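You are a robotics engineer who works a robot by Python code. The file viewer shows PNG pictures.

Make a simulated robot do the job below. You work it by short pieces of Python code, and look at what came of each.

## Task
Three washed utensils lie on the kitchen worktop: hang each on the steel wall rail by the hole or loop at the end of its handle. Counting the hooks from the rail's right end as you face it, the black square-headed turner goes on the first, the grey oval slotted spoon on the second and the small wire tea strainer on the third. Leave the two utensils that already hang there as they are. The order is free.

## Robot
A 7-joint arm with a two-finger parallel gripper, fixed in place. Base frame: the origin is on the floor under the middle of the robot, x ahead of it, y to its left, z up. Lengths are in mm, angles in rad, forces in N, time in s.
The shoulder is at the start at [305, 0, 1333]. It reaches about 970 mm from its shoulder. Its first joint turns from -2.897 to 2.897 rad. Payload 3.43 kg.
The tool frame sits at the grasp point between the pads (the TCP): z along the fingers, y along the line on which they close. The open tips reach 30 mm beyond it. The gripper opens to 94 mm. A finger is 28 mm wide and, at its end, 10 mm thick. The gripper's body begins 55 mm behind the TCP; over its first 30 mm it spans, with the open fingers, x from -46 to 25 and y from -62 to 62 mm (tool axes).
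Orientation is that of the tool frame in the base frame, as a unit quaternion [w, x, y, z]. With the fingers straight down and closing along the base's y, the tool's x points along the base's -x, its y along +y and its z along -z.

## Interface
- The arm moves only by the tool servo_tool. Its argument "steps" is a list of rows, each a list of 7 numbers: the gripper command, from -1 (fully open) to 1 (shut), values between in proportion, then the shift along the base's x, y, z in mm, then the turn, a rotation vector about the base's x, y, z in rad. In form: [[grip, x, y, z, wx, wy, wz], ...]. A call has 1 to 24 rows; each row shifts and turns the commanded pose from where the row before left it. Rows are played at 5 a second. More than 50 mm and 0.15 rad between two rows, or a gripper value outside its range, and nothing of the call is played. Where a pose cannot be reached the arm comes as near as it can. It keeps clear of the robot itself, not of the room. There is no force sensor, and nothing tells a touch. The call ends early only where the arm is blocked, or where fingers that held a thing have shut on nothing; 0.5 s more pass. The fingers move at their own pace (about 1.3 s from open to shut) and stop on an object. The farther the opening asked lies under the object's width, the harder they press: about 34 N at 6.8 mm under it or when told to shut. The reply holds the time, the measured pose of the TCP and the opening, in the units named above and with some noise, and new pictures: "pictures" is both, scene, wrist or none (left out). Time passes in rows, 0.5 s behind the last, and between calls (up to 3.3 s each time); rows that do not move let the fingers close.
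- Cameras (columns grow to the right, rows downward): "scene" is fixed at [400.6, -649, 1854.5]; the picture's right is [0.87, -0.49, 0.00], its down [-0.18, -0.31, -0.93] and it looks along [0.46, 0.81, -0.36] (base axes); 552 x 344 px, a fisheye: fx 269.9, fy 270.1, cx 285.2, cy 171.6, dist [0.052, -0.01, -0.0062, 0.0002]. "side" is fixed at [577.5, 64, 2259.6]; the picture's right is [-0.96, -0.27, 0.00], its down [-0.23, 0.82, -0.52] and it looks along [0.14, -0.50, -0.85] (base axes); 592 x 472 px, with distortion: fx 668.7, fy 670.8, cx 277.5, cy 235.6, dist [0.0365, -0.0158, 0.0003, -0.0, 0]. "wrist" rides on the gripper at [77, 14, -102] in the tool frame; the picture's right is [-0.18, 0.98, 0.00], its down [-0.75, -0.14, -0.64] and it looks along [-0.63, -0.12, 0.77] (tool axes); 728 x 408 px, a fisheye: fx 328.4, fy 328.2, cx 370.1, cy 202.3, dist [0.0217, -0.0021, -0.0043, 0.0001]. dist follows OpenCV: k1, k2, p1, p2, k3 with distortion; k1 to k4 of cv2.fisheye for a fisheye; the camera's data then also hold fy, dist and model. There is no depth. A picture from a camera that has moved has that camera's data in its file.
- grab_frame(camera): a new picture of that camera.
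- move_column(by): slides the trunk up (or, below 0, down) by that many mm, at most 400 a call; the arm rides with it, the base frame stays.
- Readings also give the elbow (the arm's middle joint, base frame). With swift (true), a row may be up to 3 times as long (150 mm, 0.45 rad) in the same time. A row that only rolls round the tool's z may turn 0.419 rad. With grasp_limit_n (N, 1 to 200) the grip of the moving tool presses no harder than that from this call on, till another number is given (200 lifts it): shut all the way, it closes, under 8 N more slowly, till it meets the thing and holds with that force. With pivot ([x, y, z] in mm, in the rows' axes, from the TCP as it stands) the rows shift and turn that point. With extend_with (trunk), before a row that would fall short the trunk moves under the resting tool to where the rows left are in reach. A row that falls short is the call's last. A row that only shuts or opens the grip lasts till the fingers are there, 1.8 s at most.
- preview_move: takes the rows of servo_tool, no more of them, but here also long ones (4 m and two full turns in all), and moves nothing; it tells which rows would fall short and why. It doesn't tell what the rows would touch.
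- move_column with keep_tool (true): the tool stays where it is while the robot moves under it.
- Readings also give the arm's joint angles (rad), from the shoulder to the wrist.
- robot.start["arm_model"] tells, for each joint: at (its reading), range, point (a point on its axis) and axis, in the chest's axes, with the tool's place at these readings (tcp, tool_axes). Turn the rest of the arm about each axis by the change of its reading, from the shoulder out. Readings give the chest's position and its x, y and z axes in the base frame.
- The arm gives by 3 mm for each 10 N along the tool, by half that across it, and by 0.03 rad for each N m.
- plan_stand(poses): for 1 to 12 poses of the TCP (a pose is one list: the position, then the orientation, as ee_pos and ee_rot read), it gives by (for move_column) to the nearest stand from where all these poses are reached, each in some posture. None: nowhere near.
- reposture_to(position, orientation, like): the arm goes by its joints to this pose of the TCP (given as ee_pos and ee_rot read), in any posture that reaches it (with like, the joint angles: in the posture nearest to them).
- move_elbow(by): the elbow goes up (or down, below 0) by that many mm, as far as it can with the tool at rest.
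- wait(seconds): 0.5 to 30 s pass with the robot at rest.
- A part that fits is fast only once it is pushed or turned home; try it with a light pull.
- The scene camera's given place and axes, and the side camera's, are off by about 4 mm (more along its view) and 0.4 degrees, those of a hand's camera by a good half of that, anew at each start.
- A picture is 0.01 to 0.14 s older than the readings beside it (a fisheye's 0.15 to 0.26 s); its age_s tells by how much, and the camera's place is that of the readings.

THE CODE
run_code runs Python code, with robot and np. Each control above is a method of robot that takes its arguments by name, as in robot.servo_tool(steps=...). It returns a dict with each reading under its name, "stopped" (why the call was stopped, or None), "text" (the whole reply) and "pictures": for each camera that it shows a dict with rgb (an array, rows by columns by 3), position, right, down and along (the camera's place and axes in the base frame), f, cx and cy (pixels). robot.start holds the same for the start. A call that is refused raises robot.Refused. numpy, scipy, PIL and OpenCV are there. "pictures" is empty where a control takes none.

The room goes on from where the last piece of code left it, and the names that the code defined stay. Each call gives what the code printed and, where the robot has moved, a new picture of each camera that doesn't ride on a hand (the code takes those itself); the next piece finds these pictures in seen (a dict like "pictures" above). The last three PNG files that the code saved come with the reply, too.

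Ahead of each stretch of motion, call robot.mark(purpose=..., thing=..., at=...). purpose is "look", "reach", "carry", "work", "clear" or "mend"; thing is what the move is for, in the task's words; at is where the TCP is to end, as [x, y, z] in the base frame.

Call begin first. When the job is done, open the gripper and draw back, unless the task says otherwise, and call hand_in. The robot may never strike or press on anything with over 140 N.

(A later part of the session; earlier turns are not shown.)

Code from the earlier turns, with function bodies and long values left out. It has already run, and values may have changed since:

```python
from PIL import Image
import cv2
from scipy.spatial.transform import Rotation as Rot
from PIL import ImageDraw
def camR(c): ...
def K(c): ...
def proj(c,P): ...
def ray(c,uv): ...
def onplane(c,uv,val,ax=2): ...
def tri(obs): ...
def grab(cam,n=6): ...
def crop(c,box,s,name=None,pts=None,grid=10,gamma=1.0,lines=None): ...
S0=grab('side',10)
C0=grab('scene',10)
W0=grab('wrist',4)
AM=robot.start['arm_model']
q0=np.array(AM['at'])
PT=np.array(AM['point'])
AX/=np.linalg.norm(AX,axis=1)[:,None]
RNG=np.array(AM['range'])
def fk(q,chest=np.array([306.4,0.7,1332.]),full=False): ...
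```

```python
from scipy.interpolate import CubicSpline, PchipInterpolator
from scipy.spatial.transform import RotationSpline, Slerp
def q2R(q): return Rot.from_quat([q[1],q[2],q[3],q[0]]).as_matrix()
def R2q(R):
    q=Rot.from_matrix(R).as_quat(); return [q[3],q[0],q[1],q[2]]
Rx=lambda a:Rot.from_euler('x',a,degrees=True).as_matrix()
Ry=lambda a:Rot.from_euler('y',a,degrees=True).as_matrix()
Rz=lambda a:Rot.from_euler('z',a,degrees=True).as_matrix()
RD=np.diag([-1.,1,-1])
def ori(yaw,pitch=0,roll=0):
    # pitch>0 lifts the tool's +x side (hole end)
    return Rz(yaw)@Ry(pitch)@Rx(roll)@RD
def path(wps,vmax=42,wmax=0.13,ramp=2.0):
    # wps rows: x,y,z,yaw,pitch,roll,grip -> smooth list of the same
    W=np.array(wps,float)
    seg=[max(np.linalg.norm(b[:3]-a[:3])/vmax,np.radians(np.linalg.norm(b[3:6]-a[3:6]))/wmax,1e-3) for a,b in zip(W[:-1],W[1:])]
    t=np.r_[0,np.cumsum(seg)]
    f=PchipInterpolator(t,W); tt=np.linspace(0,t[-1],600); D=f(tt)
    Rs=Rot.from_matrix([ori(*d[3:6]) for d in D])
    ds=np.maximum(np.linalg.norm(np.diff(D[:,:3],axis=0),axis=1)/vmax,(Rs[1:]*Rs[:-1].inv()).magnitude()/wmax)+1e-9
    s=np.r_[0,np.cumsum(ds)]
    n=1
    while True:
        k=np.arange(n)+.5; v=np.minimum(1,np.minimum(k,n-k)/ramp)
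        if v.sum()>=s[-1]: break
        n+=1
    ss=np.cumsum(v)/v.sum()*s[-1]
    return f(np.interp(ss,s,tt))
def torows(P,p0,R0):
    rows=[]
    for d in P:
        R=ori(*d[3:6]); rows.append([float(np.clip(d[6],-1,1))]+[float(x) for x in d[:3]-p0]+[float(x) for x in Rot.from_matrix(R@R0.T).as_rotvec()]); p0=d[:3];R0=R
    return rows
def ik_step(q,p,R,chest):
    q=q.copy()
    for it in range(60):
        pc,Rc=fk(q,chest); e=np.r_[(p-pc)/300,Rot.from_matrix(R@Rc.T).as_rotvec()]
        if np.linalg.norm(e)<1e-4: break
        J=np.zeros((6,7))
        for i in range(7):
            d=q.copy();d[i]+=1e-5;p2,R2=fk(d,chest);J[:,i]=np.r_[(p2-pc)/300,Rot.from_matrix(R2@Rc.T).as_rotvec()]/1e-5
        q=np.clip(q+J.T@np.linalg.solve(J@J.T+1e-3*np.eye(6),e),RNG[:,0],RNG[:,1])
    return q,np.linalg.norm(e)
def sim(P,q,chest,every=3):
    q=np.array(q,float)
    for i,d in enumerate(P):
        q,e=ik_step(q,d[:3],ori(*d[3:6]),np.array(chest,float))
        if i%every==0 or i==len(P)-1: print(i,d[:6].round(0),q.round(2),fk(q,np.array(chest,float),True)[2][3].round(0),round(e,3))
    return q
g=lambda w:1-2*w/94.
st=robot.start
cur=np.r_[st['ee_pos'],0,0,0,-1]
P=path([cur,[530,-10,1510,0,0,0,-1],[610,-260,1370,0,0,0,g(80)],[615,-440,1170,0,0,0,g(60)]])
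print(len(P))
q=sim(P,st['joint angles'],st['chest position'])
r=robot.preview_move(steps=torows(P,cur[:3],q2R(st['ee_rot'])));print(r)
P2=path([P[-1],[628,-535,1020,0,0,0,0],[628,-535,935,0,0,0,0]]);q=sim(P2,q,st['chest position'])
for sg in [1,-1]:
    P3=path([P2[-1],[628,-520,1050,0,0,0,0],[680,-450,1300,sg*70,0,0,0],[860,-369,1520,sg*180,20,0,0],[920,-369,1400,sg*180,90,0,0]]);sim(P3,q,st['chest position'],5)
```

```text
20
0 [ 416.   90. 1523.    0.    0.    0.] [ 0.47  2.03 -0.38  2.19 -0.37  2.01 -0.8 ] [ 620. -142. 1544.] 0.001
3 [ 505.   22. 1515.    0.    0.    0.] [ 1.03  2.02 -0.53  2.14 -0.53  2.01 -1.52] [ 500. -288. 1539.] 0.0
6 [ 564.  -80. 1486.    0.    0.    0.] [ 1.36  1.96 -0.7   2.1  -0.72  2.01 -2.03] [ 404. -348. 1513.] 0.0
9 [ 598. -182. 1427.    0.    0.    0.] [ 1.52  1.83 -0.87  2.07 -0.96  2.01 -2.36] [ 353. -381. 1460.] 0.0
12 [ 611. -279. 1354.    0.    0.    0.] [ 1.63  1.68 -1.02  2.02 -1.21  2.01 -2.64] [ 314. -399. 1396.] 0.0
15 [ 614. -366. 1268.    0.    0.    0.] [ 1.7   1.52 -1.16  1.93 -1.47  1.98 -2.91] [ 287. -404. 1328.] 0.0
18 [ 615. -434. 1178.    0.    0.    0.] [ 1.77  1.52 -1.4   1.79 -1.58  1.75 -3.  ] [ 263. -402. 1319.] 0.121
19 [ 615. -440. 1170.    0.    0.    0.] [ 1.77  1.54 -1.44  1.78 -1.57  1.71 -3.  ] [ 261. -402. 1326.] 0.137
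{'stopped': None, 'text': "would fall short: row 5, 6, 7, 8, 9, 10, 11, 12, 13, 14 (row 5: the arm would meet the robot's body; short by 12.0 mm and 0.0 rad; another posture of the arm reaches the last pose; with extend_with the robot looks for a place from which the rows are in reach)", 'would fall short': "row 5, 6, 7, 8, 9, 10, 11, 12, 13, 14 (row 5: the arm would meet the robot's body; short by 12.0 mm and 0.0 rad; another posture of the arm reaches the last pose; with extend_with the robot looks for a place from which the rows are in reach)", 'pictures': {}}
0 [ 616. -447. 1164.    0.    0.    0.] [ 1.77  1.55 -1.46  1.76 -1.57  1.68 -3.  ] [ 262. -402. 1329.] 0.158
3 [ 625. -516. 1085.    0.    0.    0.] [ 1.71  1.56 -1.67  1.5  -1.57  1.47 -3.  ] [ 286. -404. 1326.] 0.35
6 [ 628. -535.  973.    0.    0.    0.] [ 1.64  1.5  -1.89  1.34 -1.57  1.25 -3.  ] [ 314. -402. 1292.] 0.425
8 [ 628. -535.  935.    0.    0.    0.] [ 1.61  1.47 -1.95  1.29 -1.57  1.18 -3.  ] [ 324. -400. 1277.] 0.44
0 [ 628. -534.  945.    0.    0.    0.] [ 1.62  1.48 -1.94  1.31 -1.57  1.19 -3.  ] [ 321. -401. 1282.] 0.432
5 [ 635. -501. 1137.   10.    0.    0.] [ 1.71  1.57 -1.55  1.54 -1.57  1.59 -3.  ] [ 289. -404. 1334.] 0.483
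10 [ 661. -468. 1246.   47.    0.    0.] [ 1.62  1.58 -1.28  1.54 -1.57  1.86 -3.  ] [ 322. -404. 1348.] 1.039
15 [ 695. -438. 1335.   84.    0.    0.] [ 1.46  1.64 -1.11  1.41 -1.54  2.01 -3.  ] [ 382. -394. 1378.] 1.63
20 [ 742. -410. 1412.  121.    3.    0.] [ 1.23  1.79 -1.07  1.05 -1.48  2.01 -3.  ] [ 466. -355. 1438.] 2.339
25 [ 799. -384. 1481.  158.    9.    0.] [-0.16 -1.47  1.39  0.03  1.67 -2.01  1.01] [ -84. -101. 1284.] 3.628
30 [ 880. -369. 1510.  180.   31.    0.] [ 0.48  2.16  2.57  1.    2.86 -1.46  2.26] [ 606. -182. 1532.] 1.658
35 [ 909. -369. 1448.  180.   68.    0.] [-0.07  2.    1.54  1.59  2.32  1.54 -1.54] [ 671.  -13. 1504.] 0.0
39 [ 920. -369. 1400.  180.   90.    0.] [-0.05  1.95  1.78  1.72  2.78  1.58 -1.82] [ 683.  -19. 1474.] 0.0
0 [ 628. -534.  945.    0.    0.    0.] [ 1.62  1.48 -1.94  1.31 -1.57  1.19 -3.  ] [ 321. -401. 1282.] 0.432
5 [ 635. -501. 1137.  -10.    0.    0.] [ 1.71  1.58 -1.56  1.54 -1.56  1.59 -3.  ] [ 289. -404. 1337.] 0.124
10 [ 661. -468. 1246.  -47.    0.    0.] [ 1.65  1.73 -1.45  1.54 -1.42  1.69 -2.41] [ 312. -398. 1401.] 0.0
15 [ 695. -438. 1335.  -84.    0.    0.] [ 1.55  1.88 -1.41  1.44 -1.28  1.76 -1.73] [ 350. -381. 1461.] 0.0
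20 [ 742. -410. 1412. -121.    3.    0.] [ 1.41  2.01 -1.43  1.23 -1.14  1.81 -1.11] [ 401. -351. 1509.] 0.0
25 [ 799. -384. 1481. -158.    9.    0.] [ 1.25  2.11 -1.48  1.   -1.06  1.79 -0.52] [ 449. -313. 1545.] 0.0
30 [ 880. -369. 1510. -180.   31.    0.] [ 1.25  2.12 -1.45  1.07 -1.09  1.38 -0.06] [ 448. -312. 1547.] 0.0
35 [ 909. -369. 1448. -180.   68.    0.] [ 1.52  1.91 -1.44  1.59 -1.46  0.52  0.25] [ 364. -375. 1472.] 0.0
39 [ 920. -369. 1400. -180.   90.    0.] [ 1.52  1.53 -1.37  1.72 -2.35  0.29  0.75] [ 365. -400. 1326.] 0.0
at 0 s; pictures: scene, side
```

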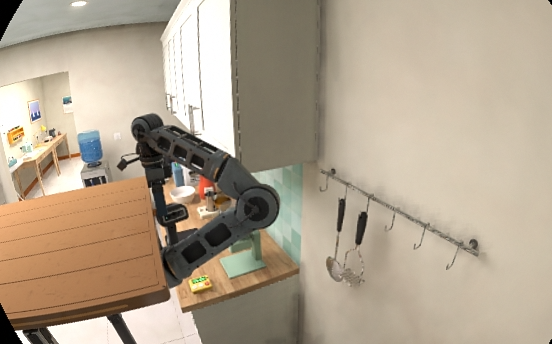

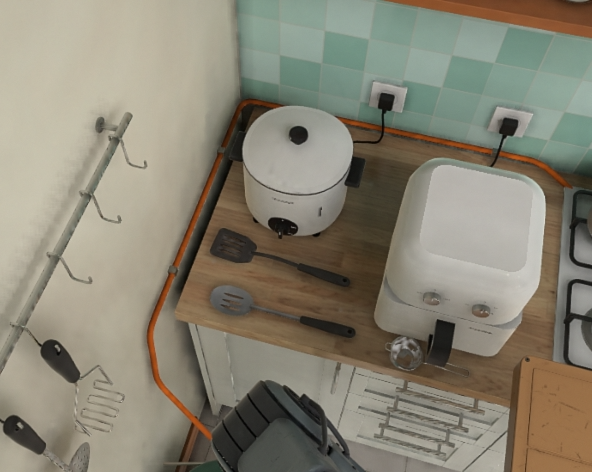

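```python
P=path([cur,[425,-100,1530,0,0,0,-1],[520,-300,1480,0,0,0,-1],[595,-420,1310,0,0,0,g(80)],[615,-460,1170,0,0,0,g(60)]])
print(len(P))
q=sim(P,st['joint angles'],st['chest position'])
r=robot.preview_move(steps=torows(P,cur[:3],q2R(st['ee_rot'])));print(r['text'])
P2=path([P[-1],[628,-535,1020,0,0,0,0],[628,-535,935,0,0,0,0]]);q=sim(P2,q,st['chest position'])
for sg in [1]:
    P3=path([P2[-1],[628,-520,1050,0,0,0,0],[680,-450,1300,sg*70,0,0,0],[860,-369,1520,sg*180,20,0,0],[920,-369,1400,sg*180,90,0,0]]);sim(P3,q,st['chest position'],3)
PP=np.vstack([P[1::3],P[-1:],P2[-1:],P3[2::3],P3[-1:]]);print(len(PP))
r=robot.preview_move(steps=torows(PP,cur[:3],q2R(st['ee_rot'])));print(r['text'])
for z in [1180,1220,1250]:
    print(z,[onplane(S0,uv,z).round(0) for uv in [(420,250),(525,272),(435,165),(395,250)]])
```

```text
22
0 [ 407.   86. 1524.    0.    0.    0.] [ 0.45  2.03 -0.35  2.2  -0.35  2.01 -0.76] [ 622. -136. 1544.] 0.001
3 [ 415.  -24. 1530.    0.    0.    0.] [ 1.3   2.03 -0.29  2.2  -0.29  2.01 -1.56] [ 406. -329. 1545.] 0.019
6 [ 436. -141. 1527.    0.    0.    0.] [ 2.    2.05 -0.51  2.11 -0.5   2.01 -2.47] [ 181. -318. 1550.] 0.0
9 [ 488. -246. 1503.    0.    0.    0.] [ 1.99  2.02 -0.78  1.98 -0.77  2.01 -2.78] [ 187. -332. 1531.] 0.0
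12 [ 542. -337. 1450.    0.    0.    0.] [ 1.88  1.92 -0.99  1.84 -1.03  1.99 -2.95] [ 224. -364. 1491.] 0.0
15 [ 582. -399. 1356.    0.    0.    0.] [ 1.76  1.69 -1.08  1.79 -1.33  2.01 -3.  ] [ 262. -396. 1399.] 0.031
18 [ 607. -442. 1247.    0.    0.    0.] [ 1.73  1.5  -1.2   1.75 -1.57  1.95 -3.  ] [ 275. -403. 1321.] 0.141
21 [ 615. -460. 1170.    0.    0.    0.] [ 1.77  1.55 -1.45  1.72 -1.57  1.7  -3.  ] [ 263. -402. 1330.] 0.193
would fall short: row 4, 5, 6, 7, 8, 9, 10, 11, 12, 13, 16, 17, 18, 19, 20, 21, 22 (row 4: the arm would meet the robot's body; short by 29.0 mm and 0.0 rad; another posture of the arm reaches the last pose; with extend_with the robot looks for a place from which the rows are in reach)
0 [ 616. -466. 1163.    0.    0.    0.] [ 1.77  1.56 -1.47  1.7  -1.57  1.67 -3.  ] [ 264. -402. 1332.] 0.21
3 [ 626. -522. 1080.    0.    0.    0.] [ 1.71  1.56 -1.68  1.48 -1.57  1.46 -3.  ] [ 289. -404. 1325.] 0.366
6 [ 628. -535.  972.    0.    0.    0.] [ 1.64  1.5  -1.89  1.34 -1.57  1.24 -3.  ] [ 314. -402. 1292.] 0.426
8 [ 628. -535.  935.    0.    0.    0.] [ 1.61  1.47 -1.95  1.29 -1.57  1.18 -3.  ] [ 324. -400. 1277.] 0.44
0 [ 628. -534.  945.    0.    0.    0.] [ 1.62  1.48 -1.94  1.31 -1.57  1.19 -3.  ] [ 321. -401. 1282.] 0.432
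3 [ 628. -518. 1059.    0.    0.    0.] [ 1.7   1.56 -1.73  1.48 -1.57  1.41 -3.  ] [ 292. -404. 1321.] 0.36
6 [ 639. -493. 1165.   18.    0.    0.] [ 1.7   1.57 -1.48  1.55 -1.57  1.66 -3.  ] [ 293. -404. 1338.] 0.59
9 [ 655. -474. 1228.   40.    0.    0.] [ 1.64  1.58 -1.32  1.55 -1.57  1.82 -3.  ] [ 314. -404. 1345.] 0.925
12 [ 673. -457. 1280.   62.    0.    0.] [ 1.57  1.59 -1.2   1.52 -1.57  1.94 -3.  ] [ 342. -402. 1355.] 1.269
15 [ 695. -438. 1335.   84.    0.    0.] [ 1.46  1.64 -1.11  1.41 -1.54  2.01 -3.  ] [ 382. -394. 1378.] 1.63
18 [ 723. -421. 1383.  106.    2.    0.] [ 1.33  1.72 -1.07  1.21 -1.49  2.01 -3.  ] [ 433. -375. 1412.] 2.041
21 [ 753. -405. 1426.  128.    4.    0.] [ 1.19  1.82 -1.08  0.98 -1.48  2.01 -3.  ] [ 481. -344. 1451.] 2.49
24 [ 787. -390. 1467.  150.    7.    0.] [ 1.08  1.92 -1.12  0.81 -1.51  2.01 -3.  ] [ 512. -312. 1486.] 2.937
27 [ 828. -375. 1506.  172.   13.    0.] [2.86 1.77 0.54 0.03 0.75 2.01 3.  ] [ -74.  -87. 1445.] 4.545
30 [ 880. -369. 1510.  180.   31.    0.] [ 0.48  2.16  2.57  1.    2.86 -1.46  2.26] [ 606. -182. 1532.] 1.658
33 [ 900. -369. 1476.  180.   53.    0.] [-0.03  2.02  1.43  1.42  2.06  1.61 -1.36] [ 665.  -27. 1514.] 0.0
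36 [ 913. -369. 1433.  180.   75.    0.] [-0.07  1.99  1.62  1.65  2.47  1.54 -1.64] [ 675.  -12. 1496.] 0.0
39 [ 920. -369. 1400.  180.   90.    0.] [-0.05  1.95  1.78  1.72  2.78  1.58 -1.82] [ 683.  -19. 1474.] 0.0
23
would fall short: row 2, 3, 4, 5, 6, 7, 8, 9, 10, 11, 12, 13, 14, 15, 16, 17, 18, 19, 20, 21, 22 (row 2: the arm would meet the robot's body; short by 69.0 mm and 0.0 rad; another posture of the arm reaches the last pose; with extend_with the robot looks for a place from which the rows are in reach)
1180 [array([ 487., -609., 1180.]), array([ 296., -614., 1180.]), array([ 490., -813., 1180.]), array([ 532., -597., 1180.])]
1220 [array([ 491., -585., 1220.]), array([ 307., -589., 1220.]), array([ 493., -781., 1220.]), array([ 534., -573., 1220.])]
1250 [array([ 493., -566., 1250.]), array([ 315., -570., 1250.]), array([ 495., -757., 1250.]), array([ 535., -554., 1250.])]
at 0 s; pictures: scene, side
```

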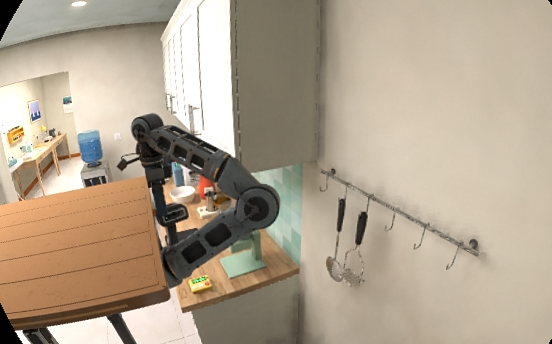

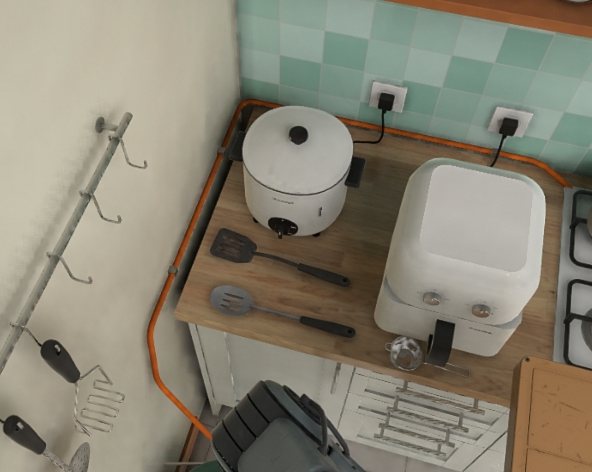

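```python
def eul(R):
    return Rot.from_matrix(R@RD.T).as_euler('ZYX',degrees=True)
ch=np.array(st['chest position'])
qL,e=ik_step(np.array([0.1,1.3,1.3,1.7,1.8,1.8,1.3]),np.array([610,-440,1130.]),ori(0),ch);print(qL,e,fk(qL,ch,True)[2][3])
for t in np.linspace(0,1,11):
    q=q0+(qL-q0)*t;p,R,pts=fk(q,ch,True);print(round(t,1),p.round(0),eul(R).round(0),(p+R[:,2]*30).round(0),pts[3].round(0))
print('plate',[onplane(C0,uv,1531).round(0) for uv in [(146,177),(168,289),(156,235)]])
print('plate',[onplane(W0,uv,1531).round(0) for uv in [(300,152),(440,131),(300,125),(440,103)]])
print('cab',onplane(C0,(315,160),1000,0),onplane(C0,(237,172),170,1))
```

```text
[0.166 1.315 1.326 1.795 1.774 1.859 1.242] 2.3800794488323744e-07 [ 685.138 -101.437 1241.06 ]
0.0 [ 404.   97. 1525.] [ 0. -0.  0.] [ 404.   97. 1495.] [ 630. -112. 1546.]
0.1 [ 376.   42. 1549.] [-0. 10.  2.] [ 371.   42. 1520.] [ 643. -116. 1522.]
0.2 [ 363.  -27. 1565.] [ 0. 18.  1.] [ 354.  -27. 1536.] [ 655. -119. 1497.]
0.3 [ 364. -105. 1568.] [ 2. 24. -0.] [ 352. -106. 1541.] [ 665. -122. 1470.]
0.4 [ 380. -187. 1554.] [ 4. 28. -3.] [ 366. -189. 1527.] [ 675. -123. 1440.]
0.5 [ 408. -265. 1521.] [ 6. 29. -5.] [ 394. -269. 1494.] [ 682. -123. 1410.]
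0.6 [ 446. -334. 1468.] [ 7. 27. -7.] [ 433. -339. 1441.] [ 688. -121. 1377.]
0.7 [ 489. -389. 1398.] [ 8. 22. -8.] [ 478. -394. 1371.] [ 691. -119. 1344.]
0.8 [ 533. -425. 1315.] [ 8. 16. -7.] [ 525. -430. 1286.] [ 692. -114. 1310.]
0.9 [ 574. -442. 1224.] [ 5.  8. -5.] [ 570. -445. 1194.] [ 690. -109. 1276.]
1.0 [ 610. -440. 1130.] [ 0. -0. -0.] [ 610. -440. 1100.] [ 685. -101. 1241.]
plate [array([ 377.,  279., 1531.]), array([ 381., -290., 1531.]), array([ 381., -111., 1531.])]
plate [array([ 381.,   76., 1531.]), array([ 381.,  123., 1531.]), array([ 371.,   79., 1531.]), array([ 371.,  124., 1531.])]
cab [1000.     167.378 1519.004] [ 677.863  170.    1528.634]
at 0 s; pictures: none, as the robot has not moved
```

```python
P=path([cur,[422,10,1538,0,23,0,-1],[432,-110,1535,0,36,0,-1],[465,-300,1450,0,33,0,g(80)],[540,-410,1250,0,22,0,g(60)]])
print(len(P))
q=sim(P,st['joint angles'],ch,2)
r=robot.preview_move(steps=torows(P,cur[:3],q2R(st['ee_rot'])));print(r['text'])
P2=path([P[-1],[620,-510,1050,0,3,0,0],[628,-535,935,0,0,0,0]]);q=sim(P2,q,ch)
P3=path([P2[-1],[628,-520,1050,0,0,0,0],[680,-450,1300,70,0,0,0],[860,-369,1500,180,22,0,0],[920,-369,1400,180,90,0,0]]);sim(P3,q,ch,3)
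PP=np.vstack([P[1::2],P[-1:],P2[5:6],P2[-1:],P3[3::4],P3[-1:]]);print(len(PP))
r=robot.preview_move(steps=torows(PP,cur[:3],q2R(st['ee_rot'])));print(r['text'])
```

```text
19
0 [ 409.   91. 1524.    0.    2.    0.] [ 0.4   2.01 -0.37  2.19 -0.35  2.01 -0.72] [ 631. -123. 1538.] 0.0
2 [ 416.   50. 1535.    0.   15.    0.] [ 0.48  1.89 -0.34  2.14 -0.19  2.01 -0.72] [ 639. -159. 1496.] 0.002
4 [ 425.  -27. 1538.    0.   29.    0.] [ 0.6   1.72 -0.28  2.11  0.04  2.01 -0.67] [ 635. -212. 1430.] 0.048
6 [ 432. -110. 1535.    0.   36.    0.] [ 0.31  1.56  0.08  2.07  0.27  2.01 -0.08] [ 688. -124. 1368.] 0.017
8 [ 442. -190. 1516.    0.   35.    0.] [0.21 1.55 0.35 2.01 0.46 2.01 0.24] [ 696.  -98. 1363.] 0.0
10 [ 455. -263. 1478.    0.   34.    0.] [0.22 1.52 0.54 1.96 0.65 2.01 0.44] [ 694. -109. 1348.] 0.0
12 [ 474. -324. 1426.    0.   32.    0.] [0.24 1.48 0.7  1.91 0.83 2.01 0.62] [ 691. -118. 1326.] 0.0
14 [ 499. -370. 1360.    0.   28.    0.] [0.23 1.42 0.84 1.87 1.02 2.01 0.8 ] [ 689. -121. 1298.] 0.0
16 [ 526. -400. 1288.    0.   24.    0.] [0.23 1.34 0.96 1.84 1.23 2.01 0.95] [ 684. -120. 1263.] 0.0
18 [ 540. -410. 1250.    0.   22.    0.] [0.22 1.29 1.01 1.83 1.33 2.   1.03] [ 682. -116. 1244.] 0.0
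would fall short: row 5, 6, 7, 8, 9, 10, 11, 12, 13, 14, 15, 16 (row 5: the arm would meet the robot's body; short by 20.0 mm and 0.052 rad; another posture of the arm reaches the last pose; with extend_with the robot looks for a place from which the rows are in reach)
0 [ 545. -415. 1243.    0.   21.    0.] [0.22 1.29 1.02 1.82 1.36 2.   1.05] [ 681. -118. 1243.] 0.0
3 [ 591. -467. 1158.    0.   10.    0.] [0.26 1.27 1.17 1.67 1.67 1.93 1.26] [ 671. -135. 1228.] 0.0
6 [ 620. -510. 1051.    0.    3.    0.] [0.32 1.2  1.32 1.5  1.91 1.77 1.4 ] [ 652. -156. 1198.] 0.0
9 [ 628. -534.  945.    0.    0.    0.] [0.39 1.11 1.42 1.31 2.05 1.59 1.48] [ 626. -174. 1161.] 0.0
10 [ 628. -535.  935.    0.    0.    0.] [0.4  1.1  1.42 1.29 2.06 1.57 1.49] [ 623. -176. 1158.] 0.0
0 [ 628. -534.  945.    0.    0.    0.] [0.39 1.11 1.42 1.31 2.05 1.59 1.48] [ 626. -175. 1161.] 0.0
3 [ 628. -518. 1058.    0.    0.    0.] [0.34 1.23 1.33 1.48 1.94 1.77 1.4 ] [ 652. -164. 1208.] 0.0
6 [ 639. -493. 1166.   17.    0.    0.] [0.31 1.33 1.19 1.55 1.83 1.94 1.07] [ 669. -155. 1252.] 0.0
9 [ 655. -474. 1228.   40.    0.    0.] [0.29 1.42 1.12 1.55 1.75 2.01 0.69] [ 679. -146. 1289.] 0.0
12 [ 672. -457. 1280.   62.    0.    0.] [0.24 1.54 1.13 1.52 1.63 2.01 0.33] [ 687. -130. 1336.] 0.0
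15 [ 695. -439. 1331.   84.    0.    0.] [0.2  1.65 1.13 1.45 1.54 2.01 0.01] [ 690. -113. 1382.] 0.0
18 [ 722. -422. 1375.  106.    2.    0.] [ 0.16  1.73  1.12  1.38  1.49  2.01 -0.29] [ 688.  -97. 1416.] 0.0
21 [ 751. -406. 1415.  128.    4.    0.] [ 0.13  1.8   1.11  1.29  1.5   2.01 -0.57] [ 684.  -85. 1444.] 0.0
24 [ 785. -390. 1452.  149.    8.    0.] [ 0.12  1.88  1.11  1.2   1.54  2.   -0.83] [ 677.  -78. 1471.] 0.0
27 [ 825. -375. 1486.  171.   14.    0.] [ 0.12  1.95  1.16  1.07  1.64  1.99 -1.05] [ 665.  -80. 1498.] 0.0
30 [ 877. -369. 1494.  180.   31.    0.] [ 0.08  1.98  1.25  1.13  1.85  1.84 -1.15] [ 664.  -67. 1507.] 0.0
33 [ 898. -369. 1465.  180.   53.    0.] [-0.03  1.95  1.37  1.45  2.13  1.66 -1.35] [ 676.  -28. 1492.] 0.0
36 [ 913. -369. 1429.  180.   75.    0.] [-0.07  1.92  1.56  1.66  2.53  1.58 -1.59] [ 684.  -11. 1473.] 0.0
39 [ 920. -369. 1400.  180.   90.    0.] [-0.06  1.89  1.72  1.72  2.84  1.61 -1.75] [ 691.  -14. 1454.] 0.0
23
would fall short: row 3, 4, 5, 6, 7, 8, 9, 10, 11, 12, 13, 14, 15, 16, 17, 18, 19, 20, 21, 22 (row 3: the arm would meet the robot's body; short by 63.0 mm and 0.157 rad; another posture of the arm reaches the last pose; with extend_with the robot looks for a place from which the rows are in reach)
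at 0 s; pictures: scene, side
```

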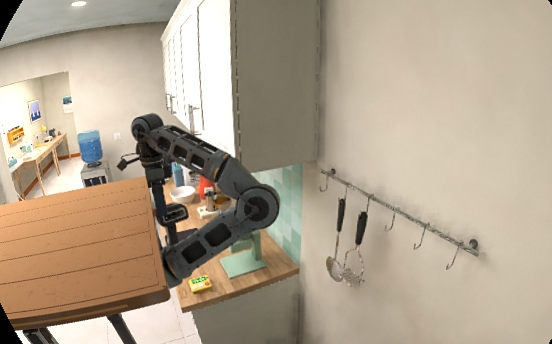

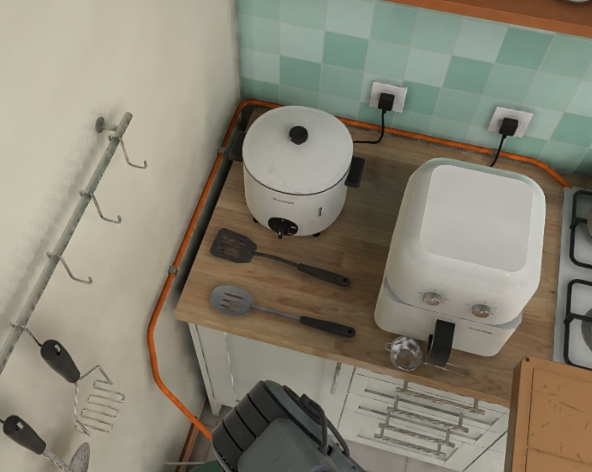

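```python
for pm,xx,zz,yy in [(45,432,1540,30),(55,432,1540,30),(45,400,1590,30),(55,420,1580,40),(65,432,1560,40),(40,380,1600,50)]:
    P=path([cur,[(xx+407)/2,yy,zz,0,pm*.75,0,-1],[xx,-110,zz,0,pm,0,-1],[465,-300,1470,0,pm*.85,0,g(80)],[540,-410,1250,0,24,0,g(60)]])
    r=robot.preview_move(steps=torows(P[:24],cur[:3],q2R(st['ee_rot'])));print(pm,xx,zz,len(P),r['text'])
```

```text
45 432 1540 22 every row is in reach
55 432 1540 23 would fall short: row 5 (row 5: the arm would meet the robot's body; short by 11.0 mm and 0.105 rad; another posture of the arm reaches the last pose; with extend_with the robot looks for a place from which the rows are in reach)
45 400 1590 22 would fall short: row 3, 4, 5, 6, 7, 8, 9, 12, 13, 14, 15, 16, 19, 20, 21, 22 (row 3: the arm would meet the robot's body; short by 9.0 mm and 0.07 rad; another posture of the arm reaches the last pose; with extend_with the robot looks for a place from which the rows are in reach)
55 420 1580 23 would fall short: row 4 (row 4: the arm would meet the robot's body; short by 9.0 mm and 0.087 rad; another posture of the arm reaches the last pose; with extend_with the robot looks for a place from which the rows are in reach)
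65 432 1560 24 would fall short: row 4, 5, 6 (row 4: the arm would meet the robot's body; short by 3.0 mm and 0.052 rad; another posture of the arm reaches the last pose; with extend_with the robot looks for a place from which the rows are in reach)
40 380 1600 23 would fall short: row 3, 4, 5, 6, 7, 8, 9, 12, 13, 14, 15, 16, 17, 20, 21, 22, 23 (row 3: the arm would meet the robot's body; short by 21.0 mm and 0.122 rad; another posture of the arm reaches the last pose; with extend_with the robot looks for a place from which the rows are in reach)
at 0 s; pictures: scene, side
```

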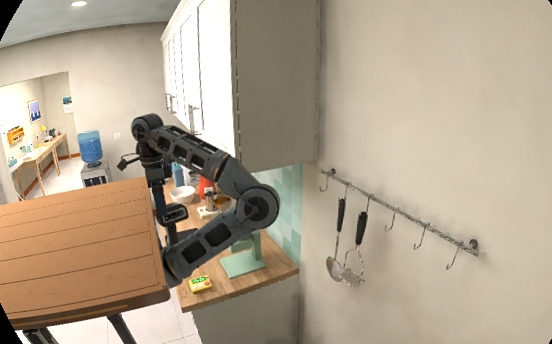

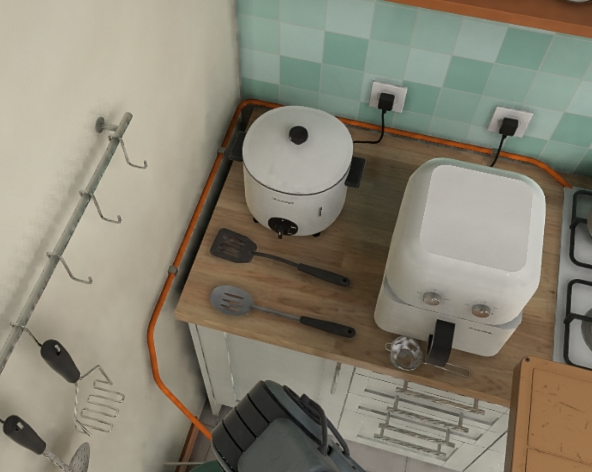

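```python
for pm,xx,zz,yy,fr in [(45,432,1540,30,.75),(46,440,1530,20,.72),(48,445,1520,20,.7),(44,440,1520,20,.72),(50,450,1520,10,.7),(42,440,1510,20,.72)]:
    P=path([cur,[(xx+407)/2+3,yy,zz,0,pm*fr,0,-1],[xx,-110,zz,0,pm,0,-1],[470,-300,1445,0,pm*.85,0,g(80)],[540,-410,1250,0,24,0,g(60)]])
    r=robot.preview_move(steps=torows(P[:24],cur[:3],q2R(st['ee_rot'])));print(pm,xx,zz,len(P),r['text'])
    PP=np.vstack([P[1::2],P[-1:],P2[5:6],P2[-1:],P3[4::5],P3[-1:]])
    r=robot.preview_move(steps=torows(PP,cur[:3],q2R(st['ee_rot'])));print('   ',len(PP),r['text'])
print(PP.round(0))
```

```text
45 432 1540 21 every row is in reach
    22 every row is in reach
46 440 1530 21 every row is in reach
    22 every row is in reach
48 445 1520 21 every row is in reach
    22 every row is in reach
44 440 1520 21 every row is in reach
    22 every row is in reach
50 450 1520 21 every row is in reach
    22 every row is in reach
42 440 1510 20 every row is in reach
    22 every row is in reach
[[ 411.   88. 1519.    0.    7.    0.   -1.]
 [ 420.   54. 1512.    0.   22.    0.   -1.]
 [ 431.  -16. 1510.    0.   36.    0.   -1.]
 [ 439.  -99. 1510.    0.   42.    0.   -1.]
 [ 449. -180. 1500.    0.   41.    0.   -1.]
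 [ 460. -257. 1470.    0.   38.    0.   -1.]
 [ 478. -323. 1425.    0.   34.    0.   -1.]
 [ 502. -370. 1361.    0.   30.    0.   -0.]
 [ 527. -401. 1288.    0.   26.    0.   -0.]
 [ 540. -410. 1250.    0.   24.    0.   -0.]
 [ 540. -410. 1250.    0.   24.    0.   -0.]
 [ 613. -497. 1088.    0.    5.    0.   -0.]
 [ 628. -535.  935.    0.    0.    0.    0.]
 [ 630. -510. 1099.    3.    0.    0.    0.]
 [ 655. -474. 1228.   40.    0.    0.    0.]
 [ 687. -445. 1315.   76.    0.    0.    0.]
 [ 731. -416. 1389.  113.    3.    0.    0.]
 [ 785. -390. 1452.  149.    8.    0.    0.]
 [ 865. -369. 1500.  180.   24.    0.    0.]
 [ 904. -369. 1454.  180.   61.    0.    0.]
 [ 920. -369. 1400.  180.   90.    0.    0.]
 [ 920. -369. 1400.  180.   90.    0.    0.]]
at 0 s; pictures: scene, side
```

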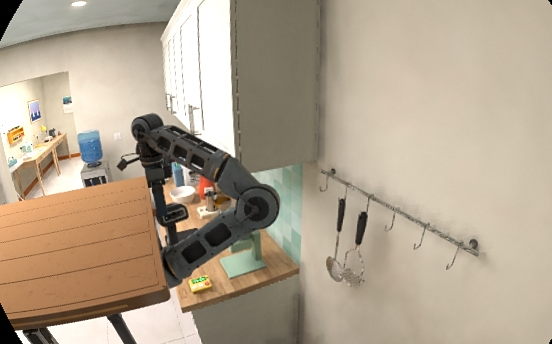

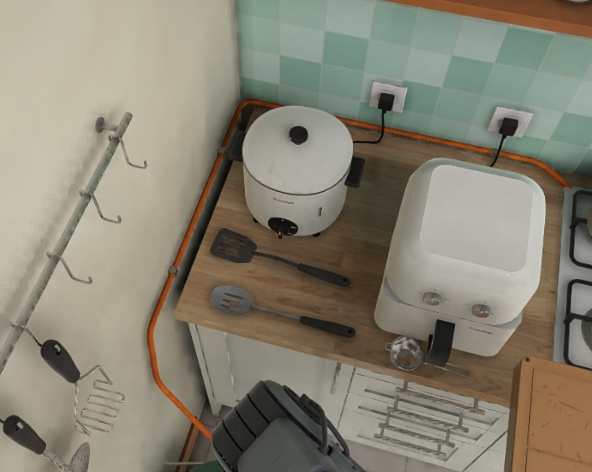

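```python
LAST=dict(st)
def show(r):
    print('t',r.get('time_s'),'pos',r['ee_pos'],'eul',eul(q2R(r['ee_rot'])).round(1),'w',r['gripper_width'],'q',r['joint angles'],'elbow',r['elbow'],'chest',r['chest position'],'stopped',r['stopped'])
def play(P,**kw):
    global cur,LAST
    for i in range(0,len(P),24):
        Q=P[i:i+24]
        r=robot.servo_tool(steps=torows(Q,cur[:3],ori(*cur[3:6])),**kw); LAST=r
        cur=np.array(Q[-1]).copy(); show(r)
        if r['stopped'] or np.linalg.norm(np.array(r['ee_pos'])-cur[:3])>8:
            print('!!',r['text']); cur[:3]=r['ee_pos']; e=eul(q2R(r['ee_rot'])); e[0]=(e[0]+90)%360-90; cur[3:6]=e; return r
    print('err',(np.array(r['ee_pos'])-cur[:3]).round(1),np.degrees(Rot.from_matrix(q2R(r['ee_rot'])@ori(*cur[3:6]).T).as_rotvec()).round(2))
    return r
def prev(P):
    Q=P if len(P)<=24 else np.vstack([P[1::int(np.ceil(len(P)/23))],P[-1:]])
    t=robot.preview_move(steps=torows(Q,cur[:3],ori(*cur[3:6])))['text'];print(len(P),t);return t.startswith('every')
def wgrab(n=6):
    c=grab('wrist',n);c['p']=np.array(LAST['ee_pos']);c['R']=q2R(LAST['ee_rot']);return c
P=path([cur,[427,20,1525,0,33,0,-1],[442,-110,1525,0,46,0,-1],[468,-300,1440,0,40,0,g(80)],[525,-420,1200,0,28,0,g(60)]])
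if prev(P):
    robot.mark(purpose='reach',thing='grey oval slotted spoon',at=[628,-535,935])
    r=play(P);print(r['text'])
    W1=wgrab();crop(W1,(0,0,728,408),2,'a.png',grid=50)
```

```text
22 every row is in reach
t 5.4 pos [525.6, -418.6, 1203.6] eul [-0.3 27.9 -0.1] w 61.1 q [0.124, 1.381, 1.26, 1.838, 1.22, 1.724, 1.115] elbow [693.3, -84.2, 1270.1] chest [307.3, -0.3, 1332.9] stopped None
err [0.6 1.4 3.6] [-0.06 -0.12 -0.22]
time_s: 5.4
ee_pos: [525.6, -418.6, 1203.6]
ee_rot: [-0.241, 0.002, 0.971, 0.0]
gripper_width: 61.1
joint angles: [0.124, 1.381, 1.26, 1.838, 1.22, 1.724, 1.115]
elbow: [693.3, -84.2, 1270.1]
joints allow a turn about the tool's z of: [1.92, -4.189]
trunk travel left (down, up): [-448.0, 42.0]
chest position: [307.3, -0.3, 1332.9]
chest axes: [[1.0, 0.0, -0.0015], [0.0, 1.0, 0.0004], [0.0015, -0.0004, 1.0]]
at 5 s; pictures: scene, side, a.png
```

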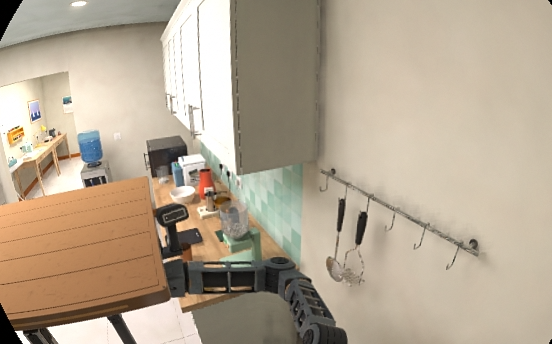

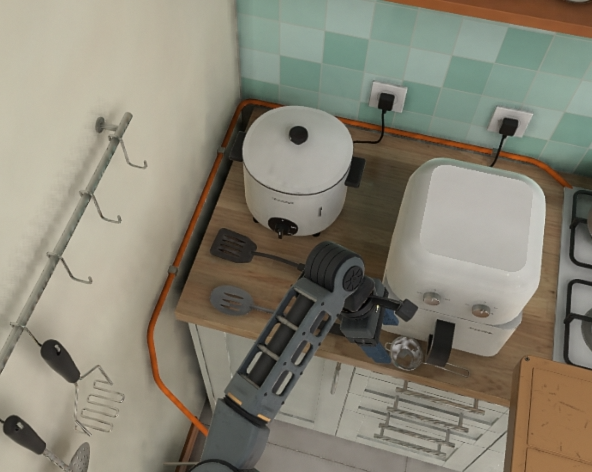

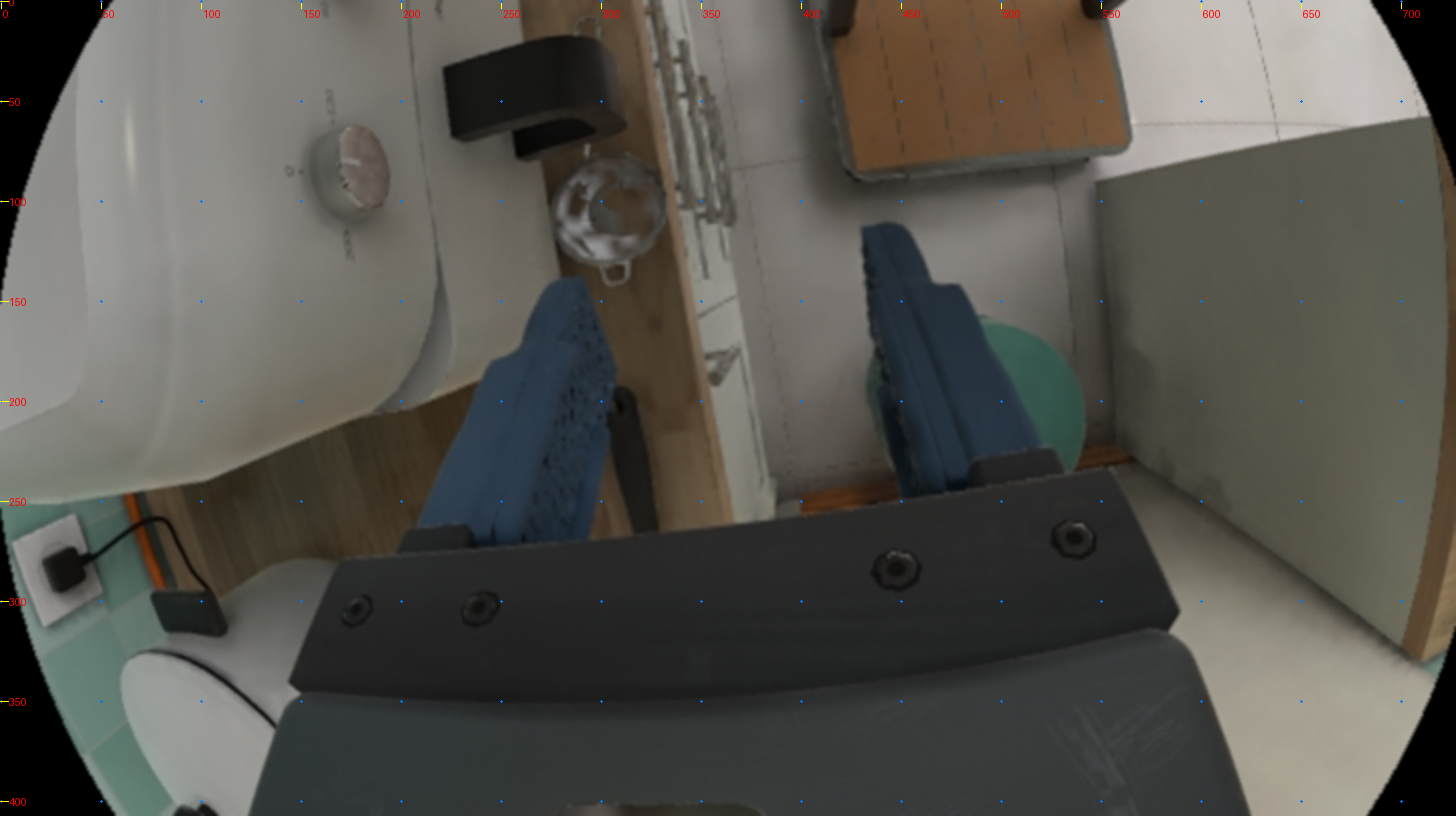

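```python
crop(W1,(205,0,365,160),7,'a.png',gamma=.6)
crop(W1,(270,170,380,280),8,'b.png',gamma=.5)
crop(S0,(370,305,485,395),12,'c.png',gamma=.6)
S1=grab('side',6)
ps=np.array([robot.grab_frame(camera='wrist')['pictures']['wrist']['position'] for i in range(5)]);print(ps)
print(W1['R'].T@(W1['position']-W1['p']))
```

```text
[[ 504.4 -403.  1329.5]
 [ 504.4 -403.  1329.5]
 [ 504.4 -403.  1329.5]
 [ 504.4 -403.  1329.5]
 [ 504.4 -403.  1329.5]]
[  77.669   15.396 -101.361]
at 5 s; pictures: a.png, b.png, c.png
```

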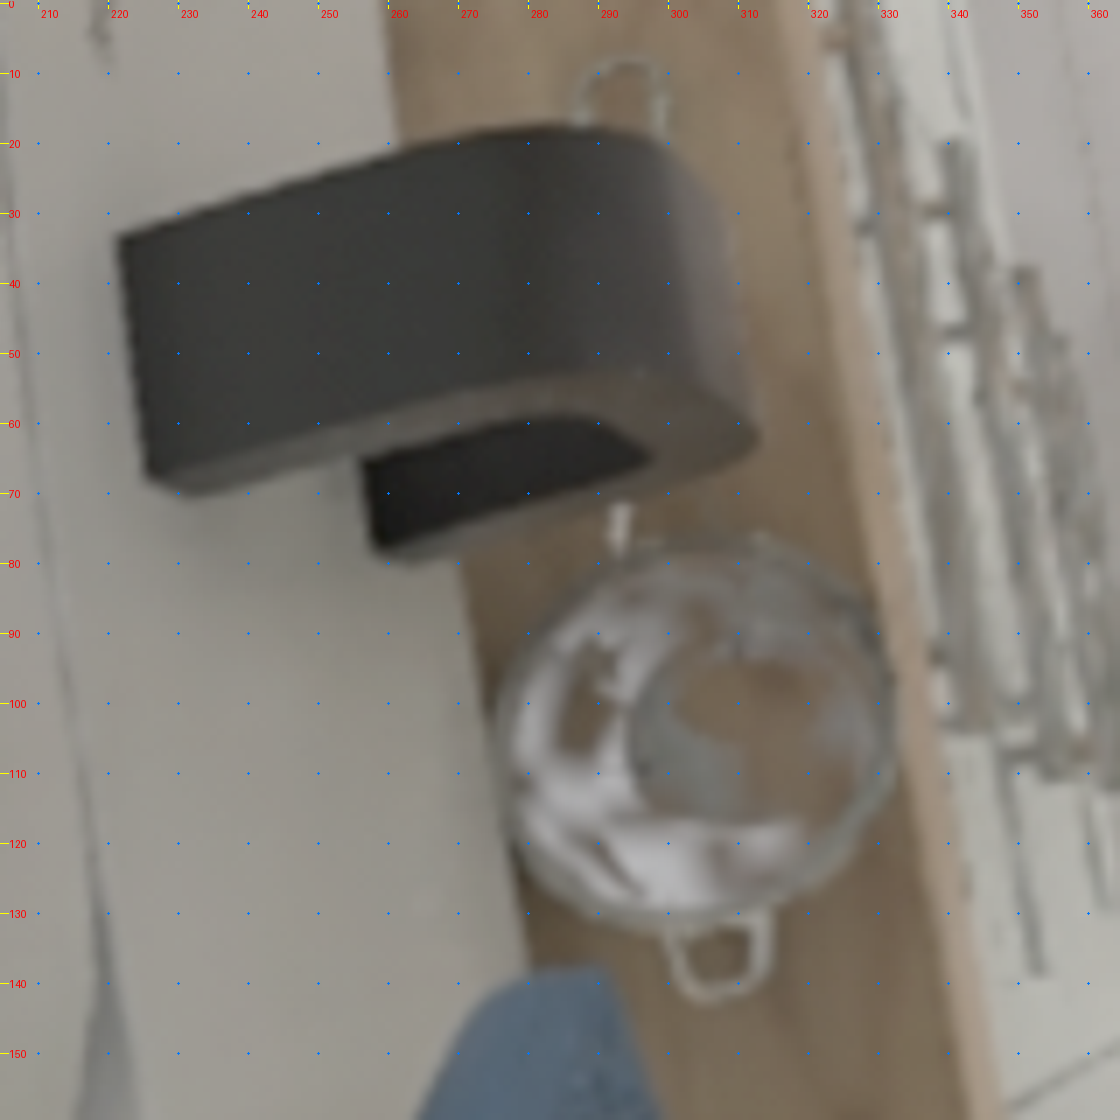

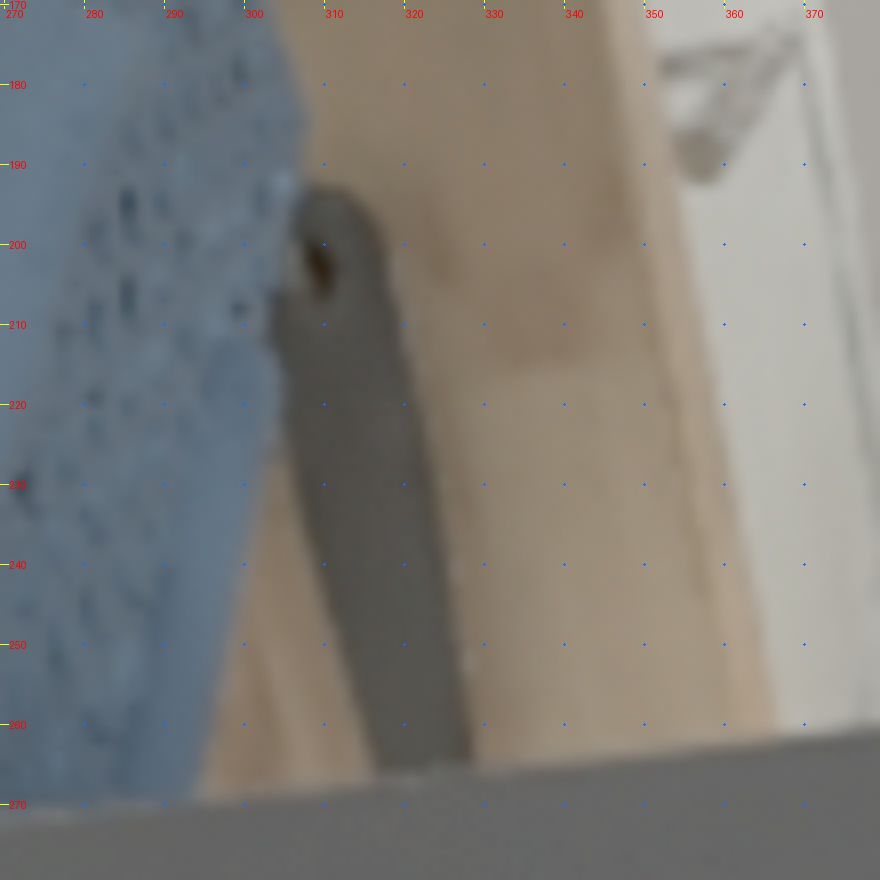

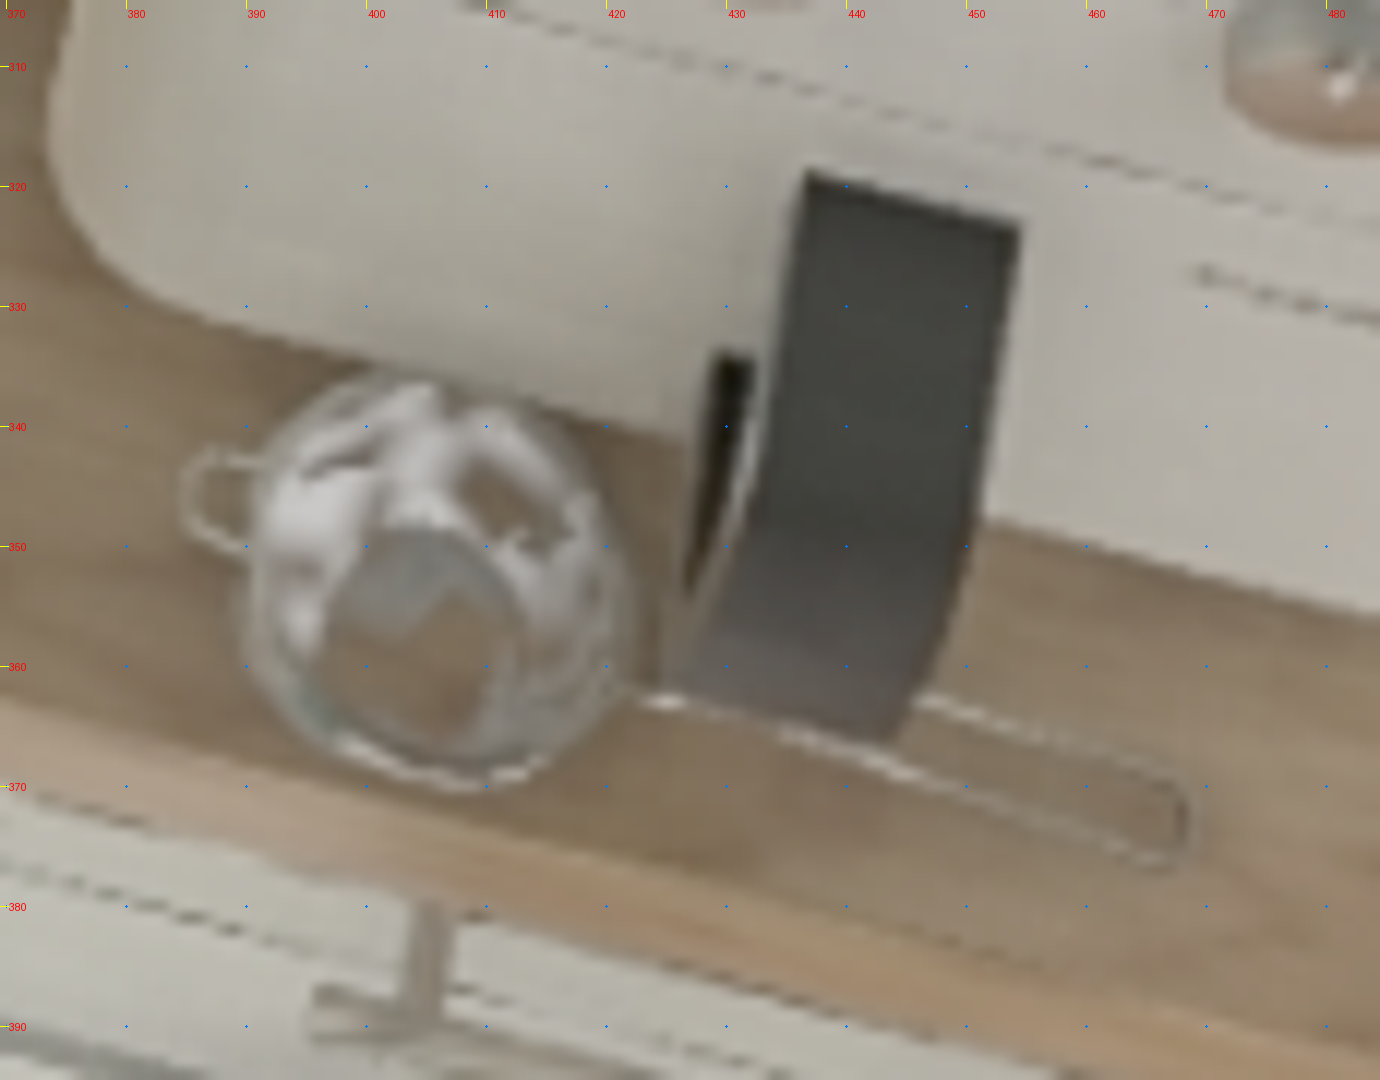

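```python
for n,a,b in [('spoon hole',(349.3,331),(309,203)),('str end',(468.3,373),(293.5,8.3)),('str lug',(385,345.5),(308,141.7)),('str c',(405.7,352.8),(303.7,104)),
 ('fh top +x',(436.5,318.8),(225.3,68)),('fh top -x',(454.5,323),(221,33)),('fh low',(429,333.5),(257.7,78)),('knob',(431,500/6+215+2),(181.5,82.5)),('patch',(334,348),(343.5,215))]:
    print(n,tri([(S0,a),(W1,b)]))
for z in [880,890,900,910]:
    print(z,'edge',onplane(S0,(390,375.3),z),onplane(W1,(356.5,235),z),'fry',onplane(S0,(460,350),z),onplane(W1,(261,15),z))
R0=q2R(st['ee_rot']);print(R0.T@(W0['position']-np.array(st['ee_pos'])));print(camR(W0)@R0);print(camR(W1)@W1['R'])
```

```text
spoon hole (array([ 580.463, -540.873,  898.171]), [0.3, 0.3])
str end (array([ 323.495, -503.951,  931.319]), [3.1, 3.1])
str lug (array([ 498.736, -520.807,  915.537]), [1.5, 1.5])
str c (array([ 452.765, -512.916,  927.28 ]), [3.4, 3.4])
fh top +x (array([ 425.561, -529.242, 1085.43 ]), [2.3, 2.3])
fh top -x (array([ 390.004, -534.009, 1076.758]), [2.2, 2.2])
fh low (array([ 424.068, -532.338, 1009.716]), [3.3, 3.3])
knob (array([ 450.834, -519.657, 1166.3  ]), [0.3, 0.3])
patch (array([ 604.632, -495.921,  894.134]), [0.5, 0.5])
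880 edge [ 475.556 -472.971  880.   ] [ 640.49  -486.057  880.   ] fry [ 339.012 -570.123  880.   ] [ 293.229 -570.8    880.   ]
890 edge [ 476.295 -469.079  890.   ] [ 637.462 -484.209  890.   ] fry [ 340.741 -565.527  890.   ] [ 297.927 -567.067  890.   ]
900 edge [ 477.034 -465.187  900.   ] [ 634.435 -482.362  900.   ] fry [ 342.469 -560.93   900.   ] [ 302.625 -563.334  900.   ]
910 edge [ 477.772 -461.294  910.   ] [ 631.407 -480.514  910.   ] fry [ 344.198 -556.334  910.   ] [ 307.323 -559.601  910.   ]
[  77.795   13.895 -102.484]
[[-0.184  0.983 -0.002]
 [-0.756 -0.143 -0.639]
 [-0.628 -0.116  0.769]]
[[-0.184  0.983  0.001]
 [-0.755 -0.141 -0.641]
 [-0.63  -0.118  0.768]]
at 5 s; pictures: none, as the robot has not moved
```

```python
print([onplane(S0,uv,900).round(0) for uv in [(374,312),(380,285),(395,225),(378,327),(390,332)]])
print([onplane(W1,uv,z).round(0) for z in (1200,1240) for uv in [(100,240),(150,219),(30,250)]])
print('cam body',proj(C0,W0['position']),[ (R0.T@(onplane(C0,uv,110,1)-np.array(st['ee_pos']))).round(0) for uv in [(116.5,165),(121,158),(127,162),(122,170)]])
P=path([cur,[590,-490,1110,0,13,0,g(56)],[620,-525,1030,0,4,0,g(54)]],vmax=35)
if prev(P):
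    r=play(P)
    W2=wgrab();crop(W2,(0,0,728,408),2,'a.png',grid=50,gamma=.7)
```

```text
[array([ 537., -599.,  900.]), array([ 537., -669.,  900.]), array([ 533., -837.,  900.]), array([ 522., -566.,  900.]), array([ 495., -562.,  900.])]
[array([ 529., -584., 1200.]), array([ 523., -533., 1200.]), array([ 529., -697., 1200.]), array([ 522., -528., 1240.]), array([ 517., -493., 1240.]), array([ 521., -606., 1240.])]
cam body [[125.77  168.489]] [array([ 102.,   14., -117.]), array([  85.,   14., -134.]), array([  71.,   14., -120.]), array([  89.,   14., -100.])]
9 every row is in reach
t 7.7 pos [618.8, -525.2, 1032.3] eul [0.  4.1 0.1] w 55.0 q [0.337, 1.361, 1.55, 1.435, 1.712, 1.55, 1.374] elbow [665.5, -170.0, 1249.3] chest [307.3, -0.6, 1332.9] stopped None
err [-1.2 -0.2  2.3] [ 0.11  0.13 -0.  ]
at 8 s; pictures: scene, side, a.png
```

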